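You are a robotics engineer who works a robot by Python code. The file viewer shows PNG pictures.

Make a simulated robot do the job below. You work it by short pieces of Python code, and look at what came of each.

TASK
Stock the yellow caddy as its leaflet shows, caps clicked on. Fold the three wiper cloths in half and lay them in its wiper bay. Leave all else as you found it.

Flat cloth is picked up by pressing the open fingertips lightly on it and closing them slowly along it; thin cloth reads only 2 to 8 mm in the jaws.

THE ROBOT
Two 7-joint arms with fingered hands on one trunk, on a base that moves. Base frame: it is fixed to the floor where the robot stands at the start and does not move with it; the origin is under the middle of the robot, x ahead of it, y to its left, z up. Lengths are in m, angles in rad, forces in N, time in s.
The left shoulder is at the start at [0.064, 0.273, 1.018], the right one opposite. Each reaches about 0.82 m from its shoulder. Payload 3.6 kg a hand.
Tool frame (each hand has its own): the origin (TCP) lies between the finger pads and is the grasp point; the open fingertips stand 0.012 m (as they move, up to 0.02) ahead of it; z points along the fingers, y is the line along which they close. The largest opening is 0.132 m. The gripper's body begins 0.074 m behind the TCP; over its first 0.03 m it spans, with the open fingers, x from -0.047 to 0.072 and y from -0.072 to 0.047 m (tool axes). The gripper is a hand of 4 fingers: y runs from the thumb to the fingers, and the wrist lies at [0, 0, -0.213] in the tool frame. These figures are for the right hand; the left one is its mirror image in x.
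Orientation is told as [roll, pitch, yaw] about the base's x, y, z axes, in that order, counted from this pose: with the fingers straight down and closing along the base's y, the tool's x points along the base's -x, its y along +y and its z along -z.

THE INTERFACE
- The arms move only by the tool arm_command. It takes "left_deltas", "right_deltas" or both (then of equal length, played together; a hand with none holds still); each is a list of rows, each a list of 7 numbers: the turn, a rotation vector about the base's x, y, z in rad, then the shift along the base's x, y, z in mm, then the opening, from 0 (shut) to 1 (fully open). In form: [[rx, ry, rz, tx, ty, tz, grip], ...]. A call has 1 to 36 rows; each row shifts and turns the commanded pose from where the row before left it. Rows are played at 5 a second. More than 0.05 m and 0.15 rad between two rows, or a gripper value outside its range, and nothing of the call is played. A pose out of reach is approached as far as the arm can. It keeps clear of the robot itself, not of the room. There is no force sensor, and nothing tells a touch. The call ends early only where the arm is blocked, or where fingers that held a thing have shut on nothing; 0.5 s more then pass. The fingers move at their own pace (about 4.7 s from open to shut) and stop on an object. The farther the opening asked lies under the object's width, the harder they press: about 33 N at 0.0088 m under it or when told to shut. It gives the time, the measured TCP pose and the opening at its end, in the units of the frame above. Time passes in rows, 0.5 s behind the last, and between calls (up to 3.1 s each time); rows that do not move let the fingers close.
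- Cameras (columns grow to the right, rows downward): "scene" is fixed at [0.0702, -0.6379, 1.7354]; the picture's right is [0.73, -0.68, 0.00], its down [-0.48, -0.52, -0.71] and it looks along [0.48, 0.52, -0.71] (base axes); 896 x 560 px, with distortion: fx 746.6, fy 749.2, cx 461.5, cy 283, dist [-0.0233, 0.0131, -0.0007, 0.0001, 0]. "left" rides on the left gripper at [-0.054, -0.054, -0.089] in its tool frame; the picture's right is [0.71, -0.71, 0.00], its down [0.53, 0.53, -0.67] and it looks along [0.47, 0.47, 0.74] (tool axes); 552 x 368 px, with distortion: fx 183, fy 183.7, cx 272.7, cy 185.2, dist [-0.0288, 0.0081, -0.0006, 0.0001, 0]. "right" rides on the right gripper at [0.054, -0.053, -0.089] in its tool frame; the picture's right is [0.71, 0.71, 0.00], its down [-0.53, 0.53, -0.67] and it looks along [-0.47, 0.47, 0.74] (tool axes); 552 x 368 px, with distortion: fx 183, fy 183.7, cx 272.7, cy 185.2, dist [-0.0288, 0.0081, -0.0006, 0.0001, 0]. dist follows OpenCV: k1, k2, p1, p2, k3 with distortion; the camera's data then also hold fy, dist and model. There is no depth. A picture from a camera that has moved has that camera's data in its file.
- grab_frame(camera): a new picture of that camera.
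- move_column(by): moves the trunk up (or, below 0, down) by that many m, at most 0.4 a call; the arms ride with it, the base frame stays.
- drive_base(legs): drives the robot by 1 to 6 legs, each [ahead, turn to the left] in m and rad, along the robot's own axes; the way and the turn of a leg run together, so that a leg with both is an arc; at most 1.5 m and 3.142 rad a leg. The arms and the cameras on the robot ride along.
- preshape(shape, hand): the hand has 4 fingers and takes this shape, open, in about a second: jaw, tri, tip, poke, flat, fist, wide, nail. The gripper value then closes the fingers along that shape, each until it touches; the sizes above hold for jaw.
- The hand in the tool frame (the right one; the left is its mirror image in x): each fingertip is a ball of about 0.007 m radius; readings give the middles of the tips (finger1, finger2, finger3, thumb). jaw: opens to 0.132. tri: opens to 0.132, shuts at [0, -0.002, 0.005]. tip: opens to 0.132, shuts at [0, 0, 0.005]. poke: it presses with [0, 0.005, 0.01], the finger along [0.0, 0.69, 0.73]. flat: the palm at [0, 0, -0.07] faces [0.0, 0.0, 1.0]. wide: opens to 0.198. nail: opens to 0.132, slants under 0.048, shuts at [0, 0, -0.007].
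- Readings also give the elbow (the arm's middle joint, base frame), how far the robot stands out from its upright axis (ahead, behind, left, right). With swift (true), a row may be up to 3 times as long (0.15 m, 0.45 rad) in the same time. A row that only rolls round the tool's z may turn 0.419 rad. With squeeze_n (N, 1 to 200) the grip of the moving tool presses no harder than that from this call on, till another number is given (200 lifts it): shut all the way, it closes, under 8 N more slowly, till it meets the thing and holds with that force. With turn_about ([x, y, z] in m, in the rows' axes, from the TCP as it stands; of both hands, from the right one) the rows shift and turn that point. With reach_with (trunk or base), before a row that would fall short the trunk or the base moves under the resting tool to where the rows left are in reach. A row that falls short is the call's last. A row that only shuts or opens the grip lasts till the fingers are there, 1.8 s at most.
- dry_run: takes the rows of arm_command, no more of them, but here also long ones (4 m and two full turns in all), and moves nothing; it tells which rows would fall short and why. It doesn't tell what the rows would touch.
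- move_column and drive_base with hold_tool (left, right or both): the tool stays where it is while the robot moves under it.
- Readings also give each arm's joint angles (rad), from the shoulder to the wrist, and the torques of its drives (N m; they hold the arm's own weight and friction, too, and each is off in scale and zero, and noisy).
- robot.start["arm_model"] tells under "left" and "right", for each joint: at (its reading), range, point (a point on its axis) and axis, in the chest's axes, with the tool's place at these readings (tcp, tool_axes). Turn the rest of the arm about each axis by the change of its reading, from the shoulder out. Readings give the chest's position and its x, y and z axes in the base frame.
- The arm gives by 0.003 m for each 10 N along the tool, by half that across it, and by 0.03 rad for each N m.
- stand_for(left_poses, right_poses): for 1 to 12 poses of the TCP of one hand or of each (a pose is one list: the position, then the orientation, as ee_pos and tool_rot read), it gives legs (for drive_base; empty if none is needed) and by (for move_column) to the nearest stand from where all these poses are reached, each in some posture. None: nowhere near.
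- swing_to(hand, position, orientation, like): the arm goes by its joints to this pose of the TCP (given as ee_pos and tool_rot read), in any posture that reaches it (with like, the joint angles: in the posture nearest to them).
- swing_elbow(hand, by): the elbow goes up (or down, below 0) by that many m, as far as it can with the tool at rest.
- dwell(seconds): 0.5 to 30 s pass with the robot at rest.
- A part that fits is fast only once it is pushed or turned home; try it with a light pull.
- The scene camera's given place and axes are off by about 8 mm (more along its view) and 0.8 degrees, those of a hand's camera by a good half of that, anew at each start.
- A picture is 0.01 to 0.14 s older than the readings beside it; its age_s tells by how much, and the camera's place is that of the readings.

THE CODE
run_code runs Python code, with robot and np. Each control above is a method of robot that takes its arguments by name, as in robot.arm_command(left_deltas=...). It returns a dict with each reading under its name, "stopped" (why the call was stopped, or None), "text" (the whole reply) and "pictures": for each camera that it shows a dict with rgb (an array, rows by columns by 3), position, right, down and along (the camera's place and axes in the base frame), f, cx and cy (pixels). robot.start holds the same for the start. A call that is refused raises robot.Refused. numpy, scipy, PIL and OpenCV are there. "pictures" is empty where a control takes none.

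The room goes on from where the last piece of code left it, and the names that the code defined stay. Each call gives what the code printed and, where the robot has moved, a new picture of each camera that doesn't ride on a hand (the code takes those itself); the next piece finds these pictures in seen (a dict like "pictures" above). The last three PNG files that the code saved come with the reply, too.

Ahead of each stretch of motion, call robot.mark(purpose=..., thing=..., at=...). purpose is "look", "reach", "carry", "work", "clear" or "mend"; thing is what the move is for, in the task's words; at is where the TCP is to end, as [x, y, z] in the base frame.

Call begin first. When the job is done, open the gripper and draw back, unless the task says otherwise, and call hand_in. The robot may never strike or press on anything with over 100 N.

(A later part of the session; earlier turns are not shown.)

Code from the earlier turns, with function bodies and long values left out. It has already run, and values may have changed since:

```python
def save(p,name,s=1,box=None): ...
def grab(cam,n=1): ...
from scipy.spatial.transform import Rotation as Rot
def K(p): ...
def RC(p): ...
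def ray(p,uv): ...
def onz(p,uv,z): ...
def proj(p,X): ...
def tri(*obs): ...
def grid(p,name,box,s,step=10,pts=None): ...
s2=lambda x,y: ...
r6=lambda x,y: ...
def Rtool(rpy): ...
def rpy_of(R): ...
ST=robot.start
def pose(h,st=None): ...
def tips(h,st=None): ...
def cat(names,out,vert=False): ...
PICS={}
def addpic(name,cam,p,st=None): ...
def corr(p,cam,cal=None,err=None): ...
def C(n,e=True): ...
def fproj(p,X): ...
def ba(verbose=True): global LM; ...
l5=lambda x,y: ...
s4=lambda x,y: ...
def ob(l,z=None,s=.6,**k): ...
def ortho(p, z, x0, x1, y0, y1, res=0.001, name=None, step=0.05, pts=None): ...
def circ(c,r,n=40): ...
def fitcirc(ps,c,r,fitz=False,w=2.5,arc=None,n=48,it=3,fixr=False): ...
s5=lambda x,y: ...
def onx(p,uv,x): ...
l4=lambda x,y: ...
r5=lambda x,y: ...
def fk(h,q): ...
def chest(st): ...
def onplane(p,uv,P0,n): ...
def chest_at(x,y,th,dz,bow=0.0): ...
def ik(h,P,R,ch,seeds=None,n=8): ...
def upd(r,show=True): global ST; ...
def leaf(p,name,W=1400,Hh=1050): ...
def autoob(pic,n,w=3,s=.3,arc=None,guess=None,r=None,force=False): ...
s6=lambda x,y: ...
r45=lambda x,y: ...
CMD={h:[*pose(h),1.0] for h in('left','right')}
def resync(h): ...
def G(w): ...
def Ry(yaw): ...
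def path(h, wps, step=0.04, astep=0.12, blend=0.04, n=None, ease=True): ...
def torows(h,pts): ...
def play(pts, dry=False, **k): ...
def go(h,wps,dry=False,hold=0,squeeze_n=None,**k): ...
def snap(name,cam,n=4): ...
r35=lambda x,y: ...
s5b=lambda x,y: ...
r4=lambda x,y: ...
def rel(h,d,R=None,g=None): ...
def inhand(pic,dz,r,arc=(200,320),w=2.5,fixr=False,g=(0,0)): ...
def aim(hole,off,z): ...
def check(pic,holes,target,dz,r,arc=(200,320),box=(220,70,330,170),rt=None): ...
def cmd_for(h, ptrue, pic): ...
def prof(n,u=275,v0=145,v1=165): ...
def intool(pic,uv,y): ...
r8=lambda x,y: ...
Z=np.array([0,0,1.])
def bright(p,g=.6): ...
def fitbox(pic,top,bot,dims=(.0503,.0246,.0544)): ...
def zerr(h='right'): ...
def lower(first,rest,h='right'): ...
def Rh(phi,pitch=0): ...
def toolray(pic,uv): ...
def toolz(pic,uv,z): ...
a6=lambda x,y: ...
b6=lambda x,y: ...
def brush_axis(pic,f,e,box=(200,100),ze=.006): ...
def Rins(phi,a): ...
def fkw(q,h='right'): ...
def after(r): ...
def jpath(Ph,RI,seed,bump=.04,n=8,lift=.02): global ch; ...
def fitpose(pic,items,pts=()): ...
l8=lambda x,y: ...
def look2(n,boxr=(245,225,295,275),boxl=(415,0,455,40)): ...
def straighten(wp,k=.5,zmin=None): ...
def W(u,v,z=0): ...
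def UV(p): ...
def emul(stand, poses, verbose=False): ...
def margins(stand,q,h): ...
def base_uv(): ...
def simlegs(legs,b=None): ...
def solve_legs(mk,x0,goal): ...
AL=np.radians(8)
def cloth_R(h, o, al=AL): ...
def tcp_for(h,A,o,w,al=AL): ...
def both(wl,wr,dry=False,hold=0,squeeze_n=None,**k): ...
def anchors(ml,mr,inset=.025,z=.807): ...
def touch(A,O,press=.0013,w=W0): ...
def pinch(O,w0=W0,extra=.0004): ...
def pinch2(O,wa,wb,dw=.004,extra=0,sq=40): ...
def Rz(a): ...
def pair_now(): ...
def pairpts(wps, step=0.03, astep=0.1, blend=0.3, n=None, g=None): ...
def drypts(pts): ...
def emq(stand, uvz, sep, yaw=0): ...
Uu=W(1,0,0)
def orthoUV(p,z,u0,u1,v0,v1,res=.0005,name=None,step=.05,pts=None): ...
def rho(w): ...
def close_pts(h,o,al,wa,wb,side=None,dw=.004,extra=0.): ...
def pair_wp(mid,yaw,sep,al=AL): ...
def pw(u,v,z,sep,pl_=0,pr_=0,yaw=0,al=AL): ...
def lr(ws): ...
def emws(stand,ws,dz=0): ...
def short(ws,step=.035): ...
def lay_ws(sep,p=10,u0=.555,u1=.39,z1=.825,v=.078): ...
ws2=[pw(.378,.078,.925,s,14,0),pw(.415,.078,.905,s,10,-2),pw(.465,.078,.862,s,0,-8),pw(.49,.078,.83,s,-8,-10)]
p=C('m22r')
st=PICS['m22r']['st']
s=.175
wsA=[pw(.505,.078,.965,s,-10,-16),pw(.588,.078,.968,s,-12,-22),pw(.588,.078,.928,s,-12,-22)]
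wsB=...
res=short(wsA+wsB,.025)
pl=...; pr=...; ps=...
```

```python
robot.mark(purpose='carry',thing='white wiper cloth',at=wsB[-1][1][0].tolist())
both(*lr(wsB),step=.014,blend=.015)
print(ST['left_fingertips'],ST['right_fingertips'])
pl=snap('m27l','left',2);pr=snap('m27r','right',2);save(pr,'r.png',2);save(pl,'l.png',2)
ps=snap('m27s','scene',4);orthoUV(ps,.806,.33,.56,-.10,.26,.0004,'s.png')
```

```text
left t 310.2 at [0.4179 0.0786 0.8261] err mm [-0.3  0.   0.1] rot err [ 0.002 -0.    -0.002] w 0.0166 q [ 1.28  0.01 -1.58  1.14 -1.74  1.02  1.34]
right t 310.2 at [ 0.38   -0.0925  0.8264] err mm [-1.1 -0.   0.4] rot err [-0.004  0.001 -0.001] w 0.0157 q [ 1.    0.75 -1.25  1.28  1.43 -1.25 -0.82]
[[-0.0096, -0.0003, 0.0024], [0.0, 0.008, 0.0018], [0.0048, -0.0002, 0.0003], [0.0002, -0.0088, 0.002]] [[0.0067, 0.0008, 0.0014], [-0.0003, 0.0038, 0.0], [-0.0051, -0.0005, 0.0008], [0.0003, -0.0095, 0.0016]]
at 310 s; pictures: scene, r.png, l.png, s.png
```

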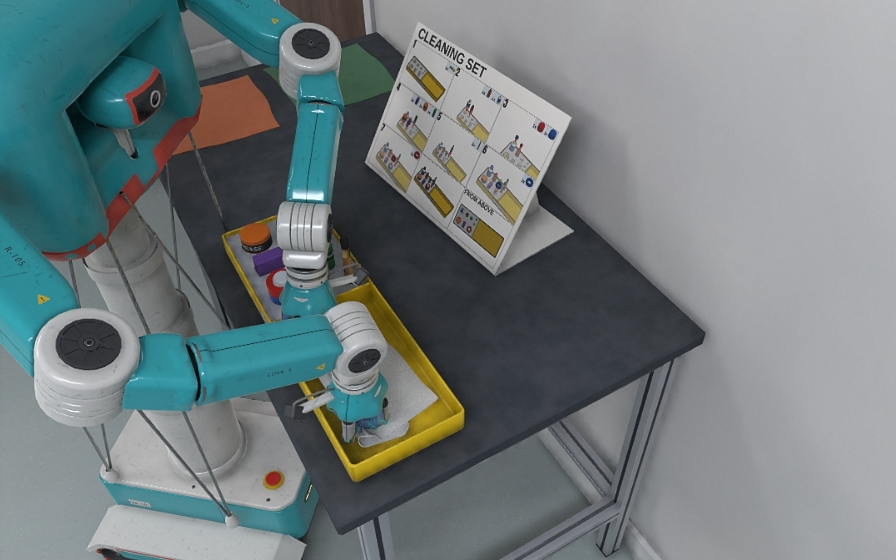

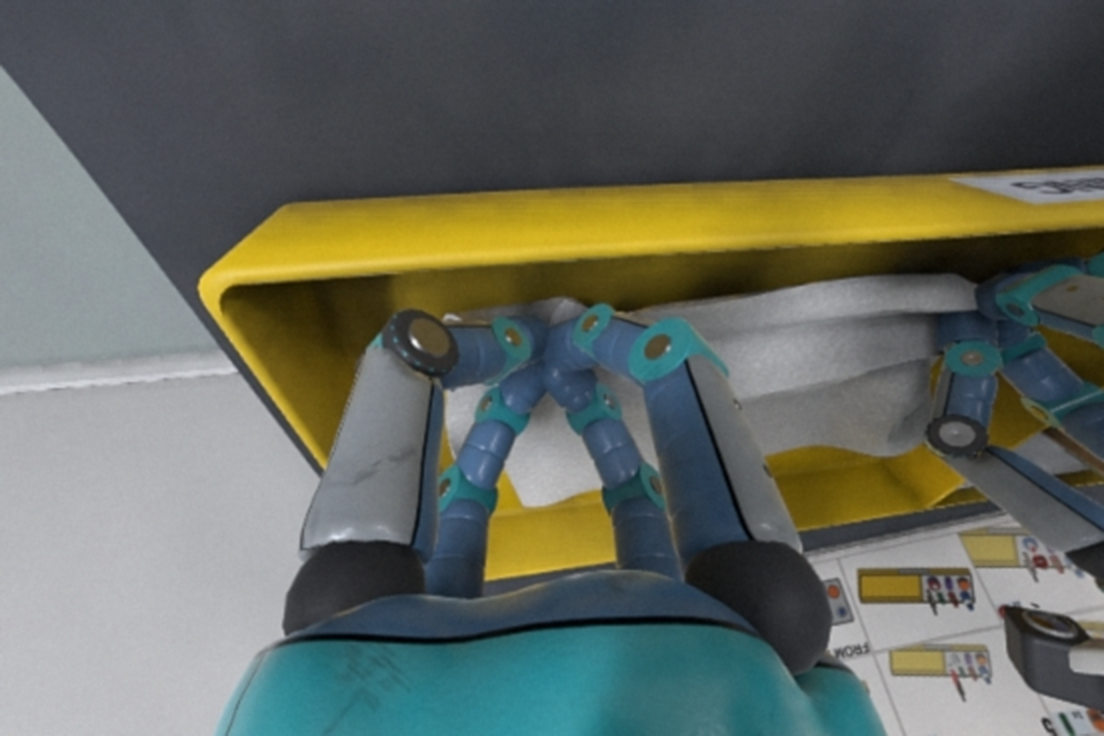

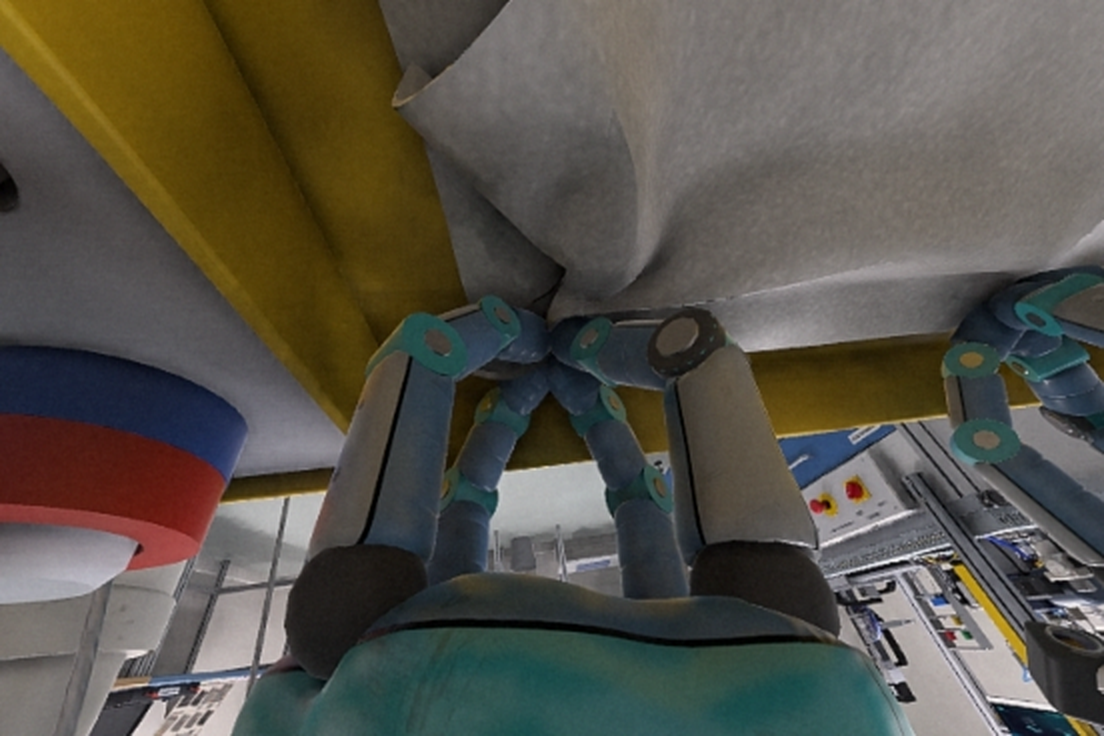

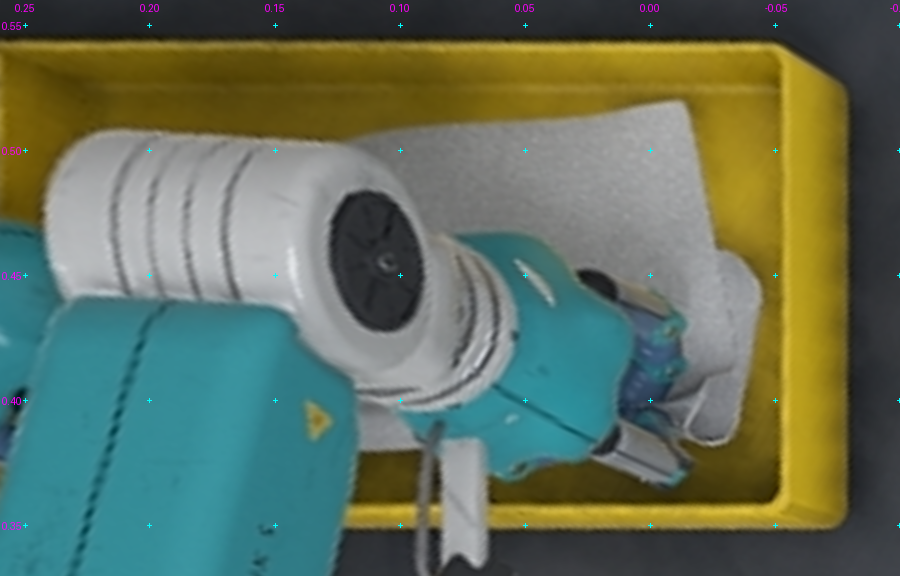

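```python
s=.176
for lean,u0 in[(25,.315),(32,.315),(32,.30),(38,.30)]:
    wsA=[pw(.42,.078,.93,s,10,0),pw(.40,.078,.985,s,14,0),pw(u0,.078,.985,s,lean,8),pw(u0,.078,.942,s,lean,8)]
    wsB=[pw(.35,.078,.90,s,lean-8,6),pw(.385,.078,.868,s,15,4),pw(.43,.078,.845,s,8,0),pw(.47,.078,.832,s,0,-5),pw(.492,.078,.828,s,-8,-10)]
    print(lean,u0,short(wsA+wsB,.025))
```

```text
25 0.315 (21, ['every row is in reach'])
32 0.315 (21, ['every row is in reach'])
32 0.3 (22, ['every row is in reach'])
38 0.3 (23, ['every row is in reach'])
at 310 s; pictures: scene
```

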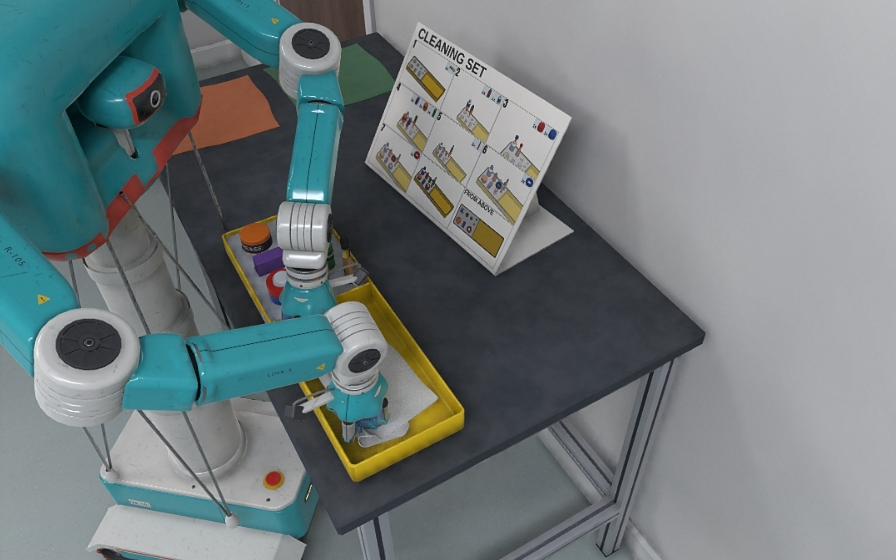

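```python
wsA=[pw(.41,.078,.92,s,10,0),pw(.39,.078,.982,s,14,0),pw(.308,.078,.982,s,26,8),pw(.308,.078,.946,s,26,8)]
wsB=[pw(.35,.078,.90,s,20,6),pw(.385,.078,.868,s,15,4),pw(.43,.078,.845,s,8,0),pw(.47,.078,.832,s,0,-5),pw(.492,.078,.828,s,-8,-10)]
res=short(wsA+wsB,.025);print(res)
if res[1][0].startswith('every'):
    robot.mark(purpose='mend',thing='white wiper cloth',at=wsA[-1][1][0].tolist())
    both(*lr(wsA),step=.018,blend=.015)
    print(ST['left_fingertips'],ST['right_fingertips'])
    pl=snap('m28l','left',1);save(pl,'l.png',2);pr=snap('m28r','right',1);save(pr,'r.png',2)
    ps=snap('m28s','scene',1);save(ps,'s.png',3,(180,190,500,510))
```

```text
(21, ['every row is in reach'])
left t 313.8 at [0.3352 0.0974 0.9458] err mm [-1.   0.5 -0.2] rot err [-0.001 -0.002 -0.003] w 0.0163 q [ 1.38  0.06 -1.37  1.37 -1.54  1.08  1.45]
right t 313.8 at [ 0.2982 -0.075   0.9458] err mm [-0.7  0.1 -0.2] rot err [-0.003  0.001 -0.004] w 0.0157 q [ 1.08  1.07 -1.19  1.7   1.58 -1.53 -0.66]
[[-0.0096, -0.0003, 0.0024], [0.0, 0.008, 0.0018], [0.0048, -0.0002, 0.0003], [0.0002, -0.0088, 0.002]] [[0.0067, 0.0008, 0.0014], [-0.0003, 0.0038, 0.0], [-0.0051, -0.0005, 0.0008], [0.0003, -0.0095, 0.0016]]
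at 314 s; pictures: scene, l.png, r.png, s.png
```

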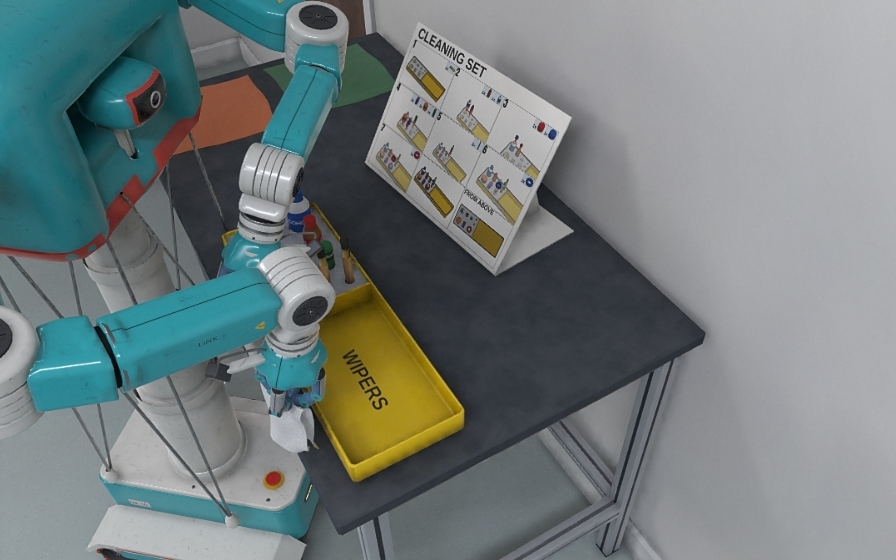

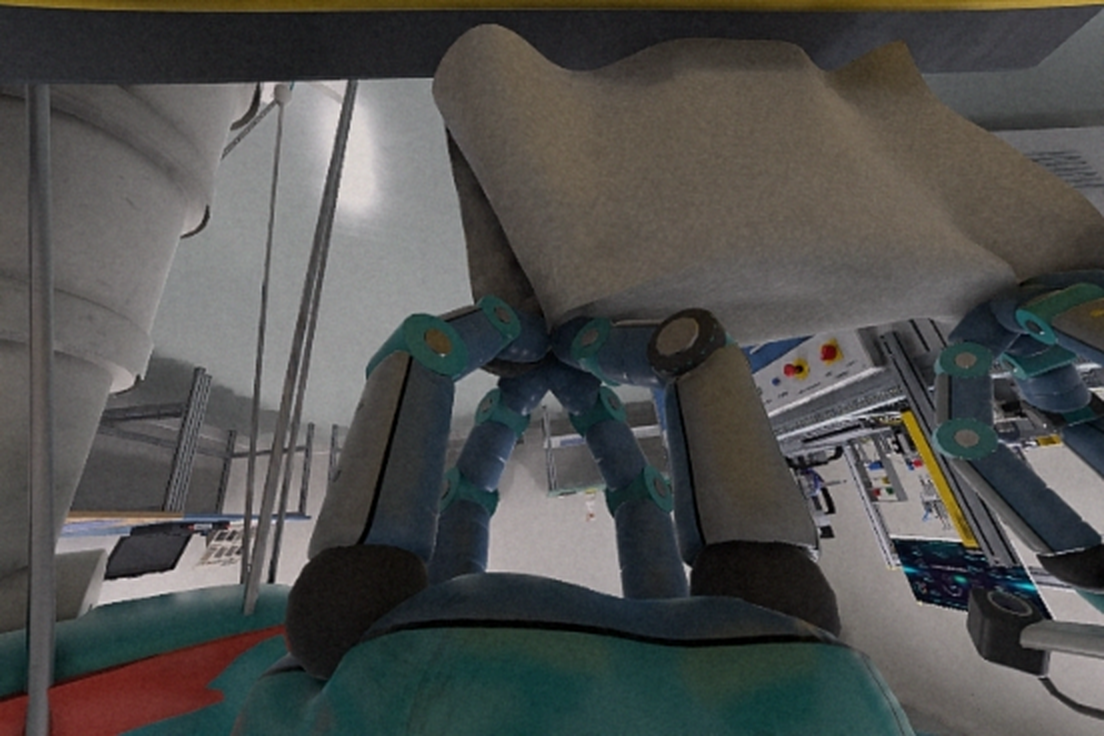

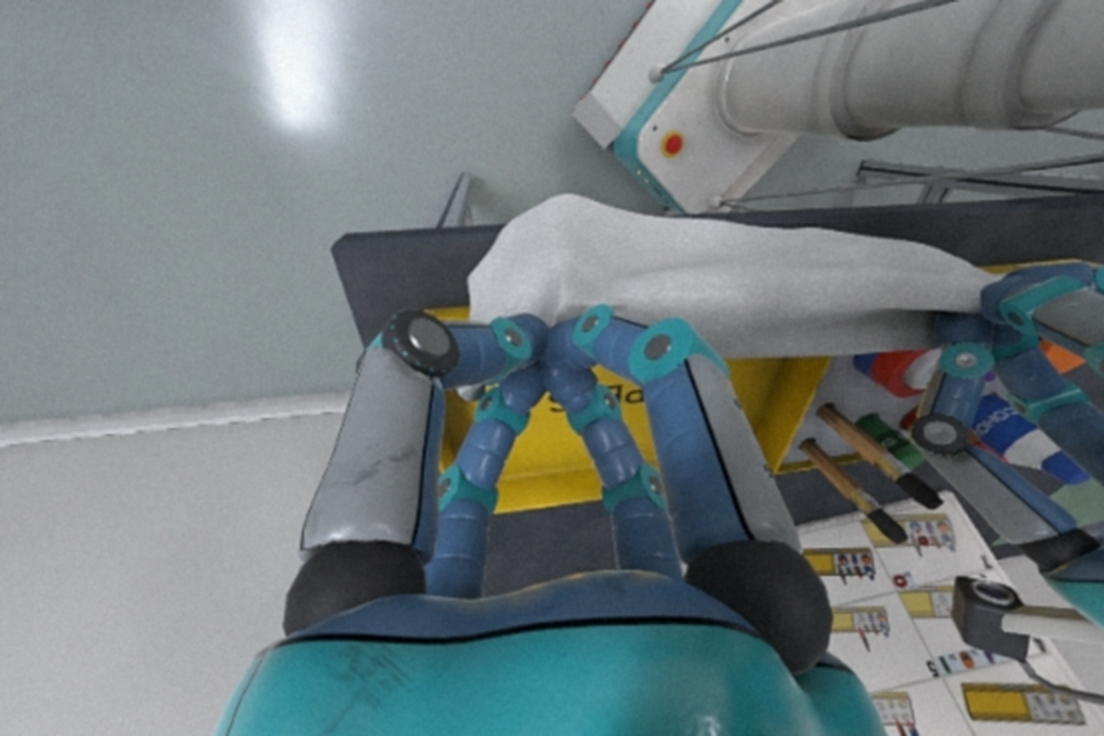

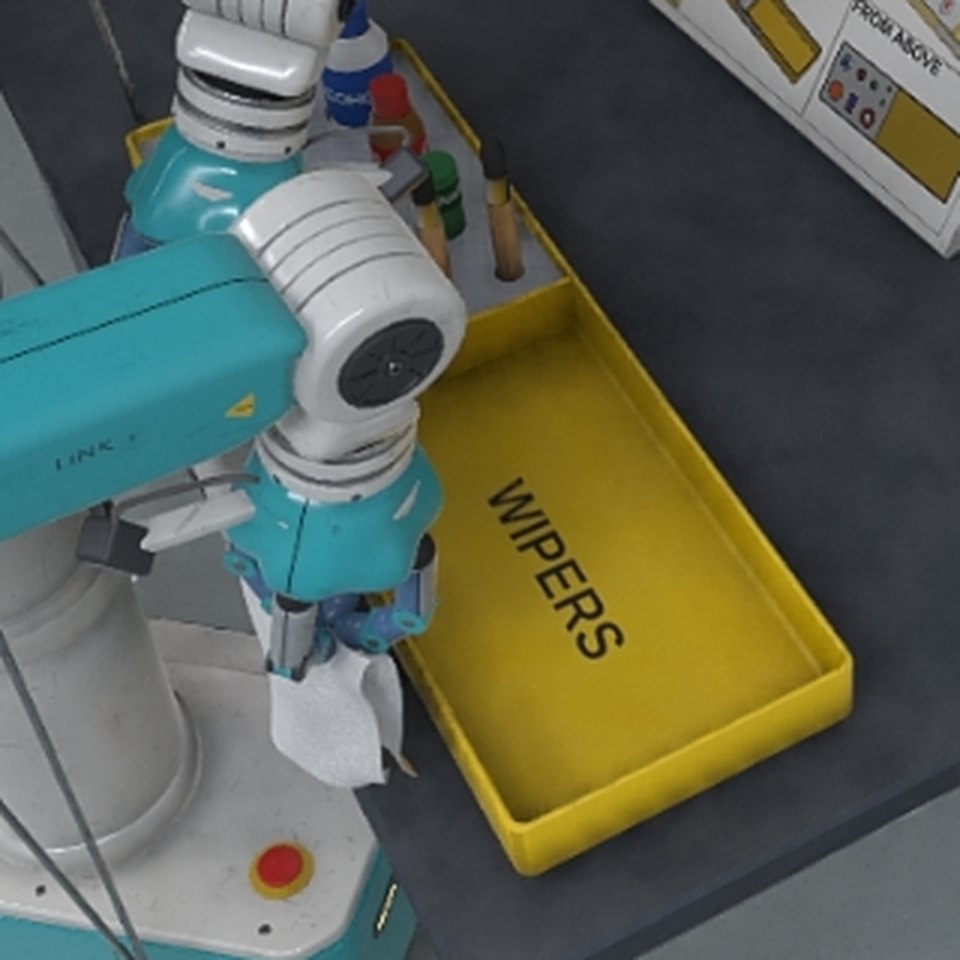

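```python
robot.mark(purpose='carry',thing='white wiper cloth',at=wsB[-1][1][0].tolist())
both(*lr([pw(.33,.078,.932,s,23,7)]+[pw(.36,.078,.90,s,19,6)]+wsB[1:]),step=.013,blend=.015)
print(ST['left_fingertips'],ST['right_fingertips'])
pl=snap('m29l','left',2);pr=snap('m29r','right',2);save(pr,'r.png',2);save(pl,'l.png',2)
ps=snap('m29s','scene',4);orthoUV(ps,.806,.33,.56,-.10,.26,.0004,'s.png')
```

```text
left t 318.6 at [0.5152 0.0582 0.8282] err mm [-0.8  0.4  0.2] rot err [-0.     0.001 -0.004] w 0.0163 q [ 1.38  0.07 -1.7   1.14 -1.88  1.08  1.4 ]
right t 318.6 at [ 0.4786 -0.1137  0.8286] err mm [-0.1  0.5  0.6] rot err [-0.001  0.001 -0.   ] w 0.0157 q [ 1.06  0.52 -1.18  0.93  1.44 -1.14 -0.98]
[[-0.0096, -0.0003, 0.0024], [0.0, 0.008, 0.0018], [0.0048, 0.0006, 0.0016], [0.0002, -0.0088, 0.002]] [[0.0067, 0.0008, 0.0014], [-0.0003, 0.0038, 0.0], [-0.0051, -0.0005, 0.0008], [0.0003, -0.0095, 0.0016]]
at 319 s; pictures: scene, r.png, l.png, s.png
```

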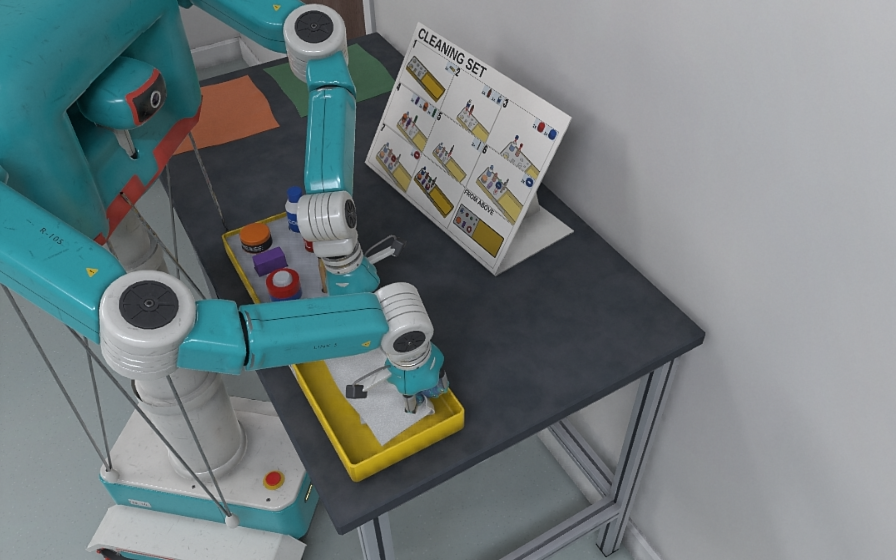

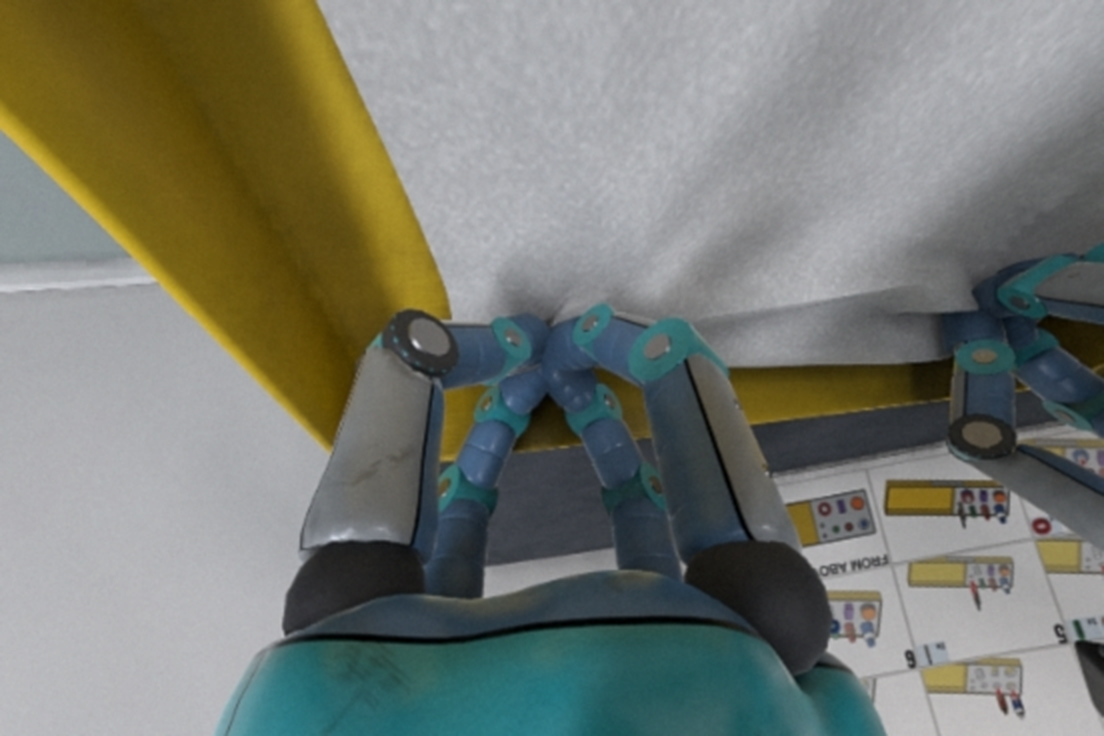

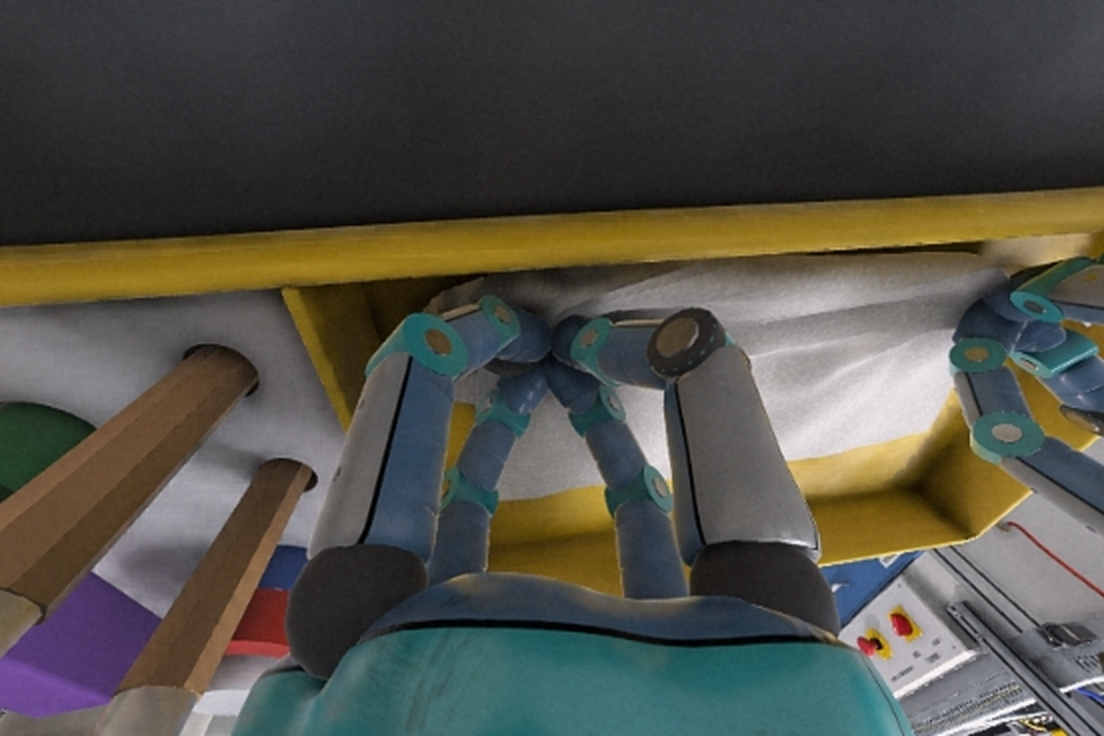

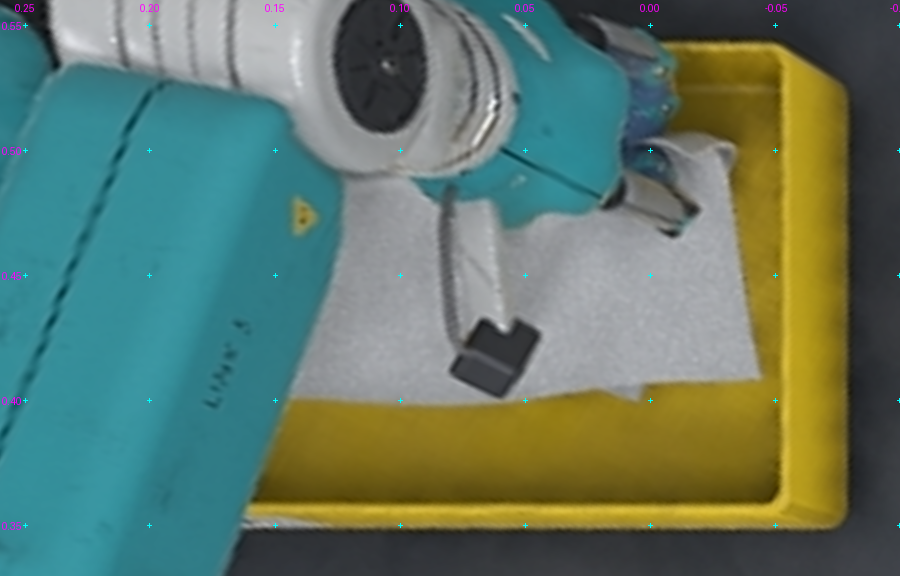

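```python
robot.mark(purpose='clear',thing='white wiper cloth',at=W(.46,-.01,.98).tolist())
pts={h:[(CMD[h][0]+np.array([0,0,z])-Uu*du,CMD[h][1],G(w)) for z,du,w in[(0,0,.012),(0,0,.02),(.001,.001,.026),(.002,.002,.028),(.004,.003,.028),(.008,.003,.03)]] for h in('left','right')}
play(pts)
l1,r1=pw(.485,.078,.88,.176,-6,-8);l2,r2=pw(.46,.085,.975,.19,0,0)
both([(*l1,G(.04)),(*l2,G(.064))],[(*r1,G(.04)),(*r2,G(.064))],step=.03)
pl=snap('m30l','left',4);pr=snap('m30r','right',4);ps=snap('m30s','scene',4)
for p,n in((pl,'l'),(pr,'r'),(ps,'s')): orthoUV(p,.807,.33,.56,-.10,.26,.0004,n+'.png')
```

```text
left t 320.5 at [0.512  0.0588 0.8358] err mm [-1.1  0.3 -0.2] rot err [-0.003  0.002 -0.002] w 0.0288 q [ 1.39  0.07 -1.69  1.16 -1.87  1.09  1.42]
right t 320.5 at [ 0.4755 -0.1137  0.8362] err mm [-0.2 -0.2  0.2] rot err [-0.003  0.    -0.   ] w 0.0294 q [ 1.06  0.55 -1.18  0.98  1.44 -1.15 -0.96]
left t 322.3 at [0.4873 0.079  0.975 ] err mm [-0.4  0.7  0. ] rot err [-0.001 -0.002 -0.003] w 0.0624 q [ 1.57  0.27 -1.48  1.49 -1.67  1.25  1.47]
right t 322.3 at [ 0.447  -0.1068  0.9756] err mm [-0.4  0.6  0.6] rot err [-0.001 -0.002 -0.003] w 0.063 q [ 1.26  0.71 -1.16  1.21  1.56 -1.52 -0.78]
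at 322 s; pictures: scene, l.png, r.png, s.png
```

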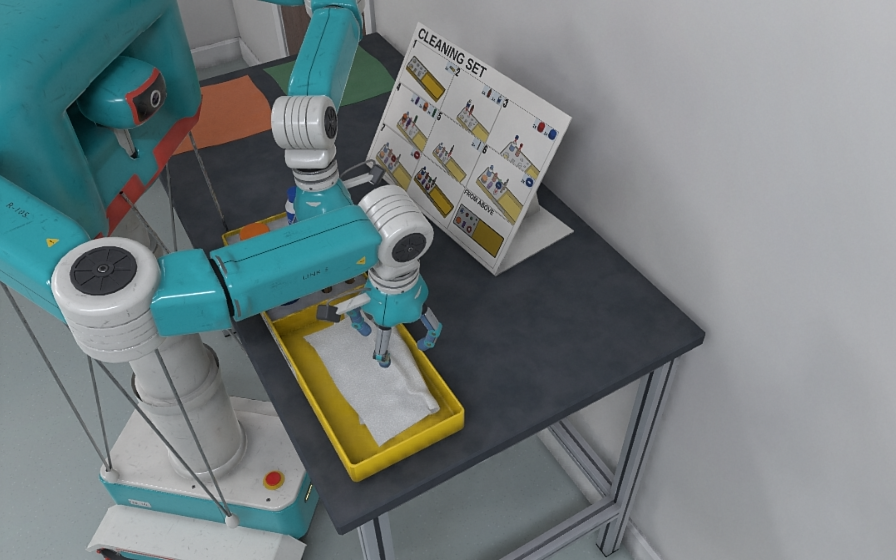

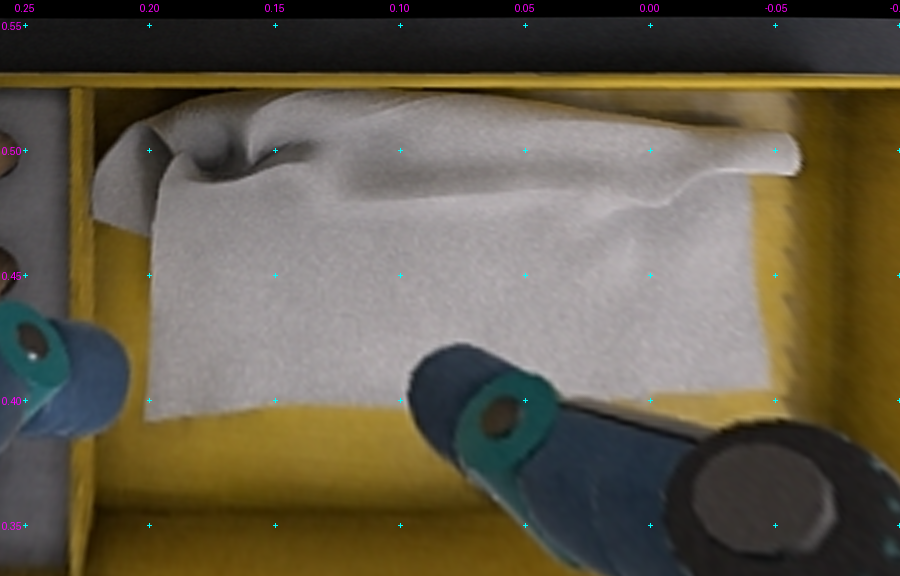

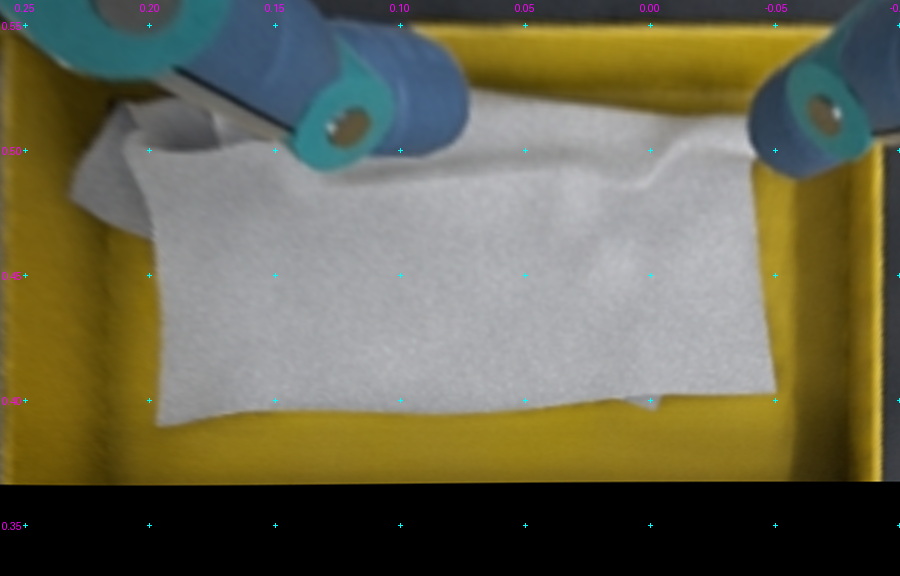

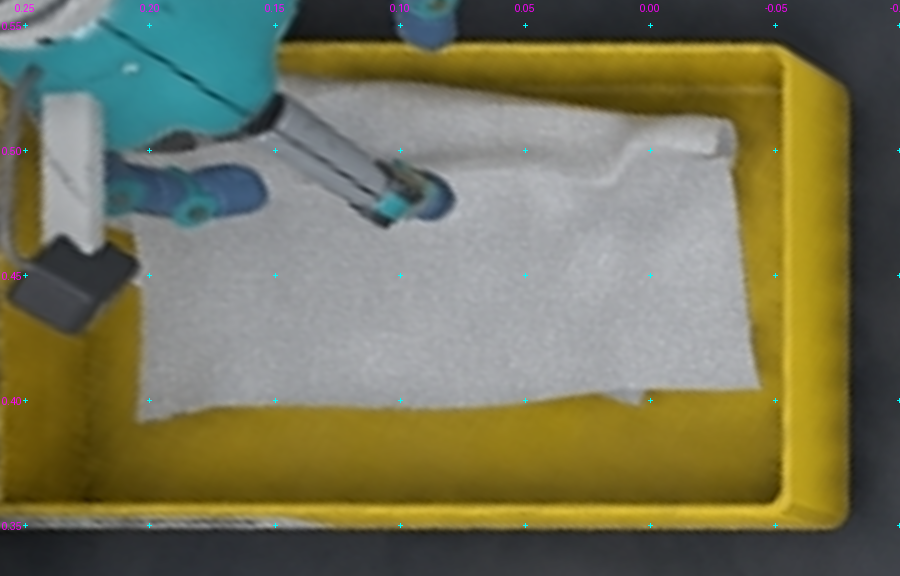

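```python
WC=.046
def corner_pose(h,c,ein,o,z,w=WC,al=AL,ie=.008,io=.012,bias=2.):
    # c: corner; ein: from the held edge into the cloth; o: outward along the held edge
    R,ot=cloth_R(h,o,al);Rb=Rot.from_rotvec(np.cross(Z,-ein)*np.radians(bias)).as_matrix();R=Rb@R
    Aa=np.r_[(c+ein*(ie+.7071*rho(w))-o*io)[:2],z]
    return Aa-R@(ot*rho(w)*.7071+[0,0,.005]),R,ot
cl=W(.3925,.200,0);cr=W(.404,-.048,0)
o=(cl-cr)/np.linalg.norm(cl-cr);ein=np.cross(o,Z);print(UV(o),UV(ein))
PC={'left':corner_pose('left',cl,ein,o,.8125),'right':corner_pose('right',cr,ein,-o,.8125)}
for h in PC:
    T,R,ot=PC[h];r_=rho(WC);print(h,UV(T),[UV(T+R@np.array(t)) for t in[(r_,0,.005),(0,r_,.005),(-r_,0,.005),(0,-r_,.005)]])
wp={h:[(PC[h][0]+[0,0,.07],PC[h][1],G(WC)),(PC[h][0]+[0,0,.018],)] for h in PC}
if both(wp['left']+[(PC['left'][0]-[0,0,.006],)],wp['right']+[(PC['right'][0]-[0,0,.006],)],dry=True):
    robot.mark(purpose='mend',thing='white wiper cloth',at=PC['right'][0].tolist())
    both(wp['left'],wp['right'],step=.03)
    pl=snap('m31l','left',3);pr=snap('m31r','right',3);T8=np.vstack([tips('left'),tips('right')])
    orthoUV(pl,.807,.33,.50,.09,.26,.0003,'l.png',pts=T8);orthoUV(pr,.807,.33,.50,-.09,.08,.0003,'r.png',pts=T8);save(pr,'s.png',2)
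```

```text
[-0.0463  0.9989  0.    ] [0.9989 0.0463 0.    ]
left [0.4229 0.1691 0.8204] [array([0.4028, 0.1464, 0.8177]), array([0.4011, 0.1884, 0.8118]), array([0.4434, 0.1903, 0.8132]), array([0.4452, 0.1484, 0.8191])]
right [ 0.4314 -0.0144  0.8204] [array([0.4093, 0.0063, 0.8177]), array([0.4517, 0.0083, 0.8191]), array([ 0.4538, -0.0337,  0.8132]), array([ 0.4114, -0.0356,  0.8118])]
6 ['every row is in reach']
left t 324.0 at [0.449  0.0756 0.8382] err mm [-0.1  0.1 -0.2] rot err [0.001 0.001 0.002] w 0.0467 q [ 1.38  0.01 -1.66  1.2  -1.85  1.1   1.54]
right t 324.0 at [ 0.4181 -0.105   0.8381] err mm [-0.4  0.6 -0.3] rot err [-0.002  0.003  0.003] w 0.0458 q [ 1.05  0.65 -1.23  1.13  1.45 -1.27 -0.93]
at 324 s; pictures: scene, l.png, r.png, s.png
```

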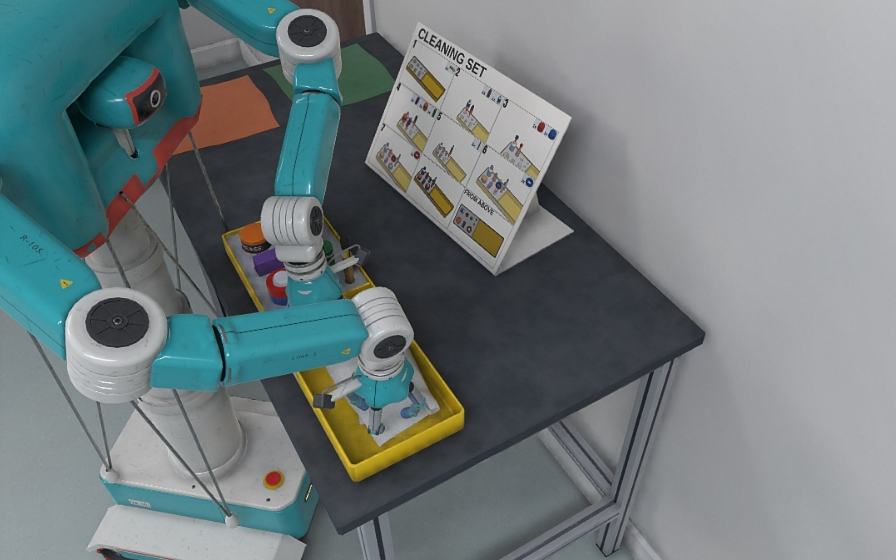

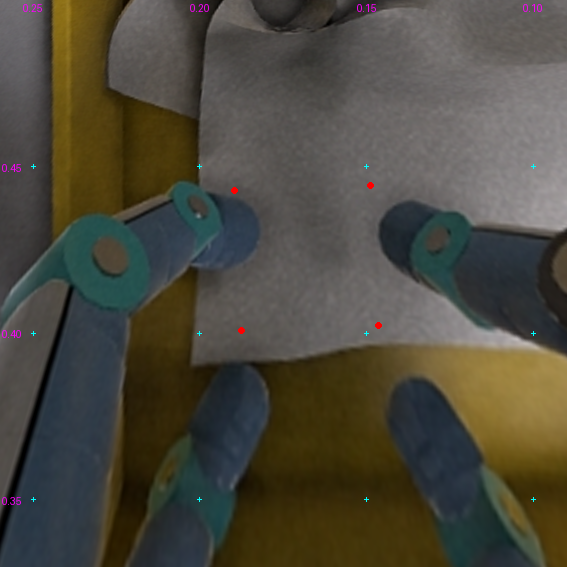

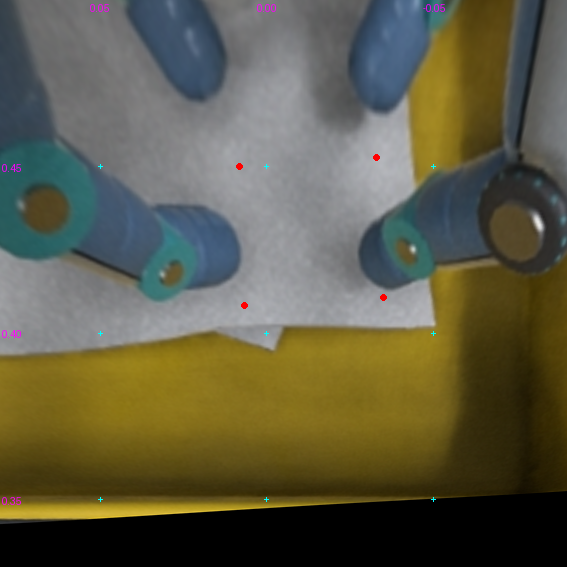

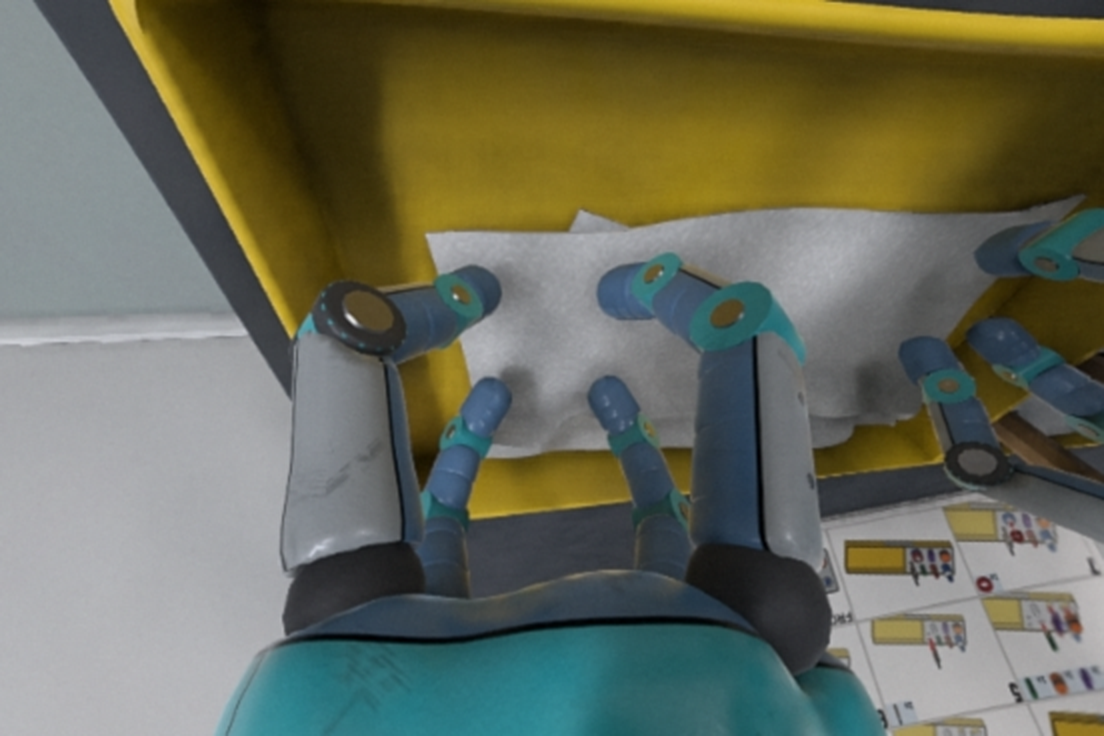

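```python
def touch2(PC,press=.0026,dz0=-.001,n=3):
    e0={h:zerr(h) for h in PC}
    play({h:path(h,[(PC[h][0]+[0,0,dz0],PC[h][1])],n=n) for h in PC})
    for i in range(3):
        c={h:zerr(h)-e0[h] for h in PC};print('press mm',{h:round(c[h]*1000,1) for h in c})
        d={h:(-.003 if c[h]<.0006 else (c[h]-press if abs(c[h]-press)>.0007 else 0)) for h in PC}
        if all(v==0 for v in d.values()): break
        play({h:path(h,[rel(h,(0,0,d[h]))],n=1) for h in PC})
    for h in PC: print(h,[UV(t) for t in tips(h)])
    return e0
E0=touch2(PC,dz0=-.002)
pr=snap('m32r','right',2);save(pr,'r.png',2);pl=snap('m32l','left',2);save(pl,'l.png',2)
```

```text
left t 325.1 at [0.4474 0.0764 0.8235] err mm [-1.7  0.9  5.1] rot err [0.003 0.002 0.002] w 0.047 q [ 1.35 -0.01 -1.67  1.16 -1.86  1.08  1.52]
right t 325.1 at [ 0.4182 -0.1065  0.8228] err mm [-0.3 -0.9  4.4] rot err [-0.009  0.006  0.003] w 0.0461 q [ 1.04  0.62 -1.23  1.07  1.44 -1.25 -0.96]
press mm {'left': np.float64(5.3), 'right': np.float64(4.7)}
left t 325.9 at [0.4477 0.0763 0.8242] err mm [-1.4  0.8  3.1] rot err [0.004 0.002 0.001] w 0.0464 q [ 1.35 -0.01 -1.67  1.16 -1.85  1.08  1.52]
right t 325.9 at [ 0.419  -0.1057  0.8238] err mm [ 0.5 -0.1  3.3] rot err [-0.009  0.006  0.005] w 0.0448 q [ 1.04  0.62 -1.23  1.07  1.43 -1.25 -0.95]
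press mm {'left': np.float64(3.3), 'right': np.float64(3.6)}
left t 326.6 at [0.4483 0.0755 0.8249] err mm [-0.8  0.   3.1] rot err [0.003 0.004 0.001] w 0.0467 q [ 1.36 -0.01 -1.67  1.16 -1.85  1.08  1.52]
right t 326.6 at [ 0.4193 -0.1049  0.824 ] err mm [0.8 0.7 2.5] rot err [-0.007  0.003  0.005] w 0.0454 q [ 1.04  0.63 -1.23  1.08  1.44 -1.25 -0.95]
press mm {'left': np.float64(3.3), 'right': np.float64(2.8)}
left [array([0.4433, 0.1908, 0.8184]), array([0.4007, 0.1874, 0.816 ]), array([0.4015, 0.1462, 0.8228]), array([0.4437, 0.1486, 0.8235])]
right [array([0.4096, 0.007 , 0.8209]), array([0.4511, 0.0086, 0.8226]), array([ 0.455 , -0.0327,  0.8158]), array([ 0.4119, -0.0348,  0.815 ])]
at 327 s; pictures: scene, r.png, l.png
```

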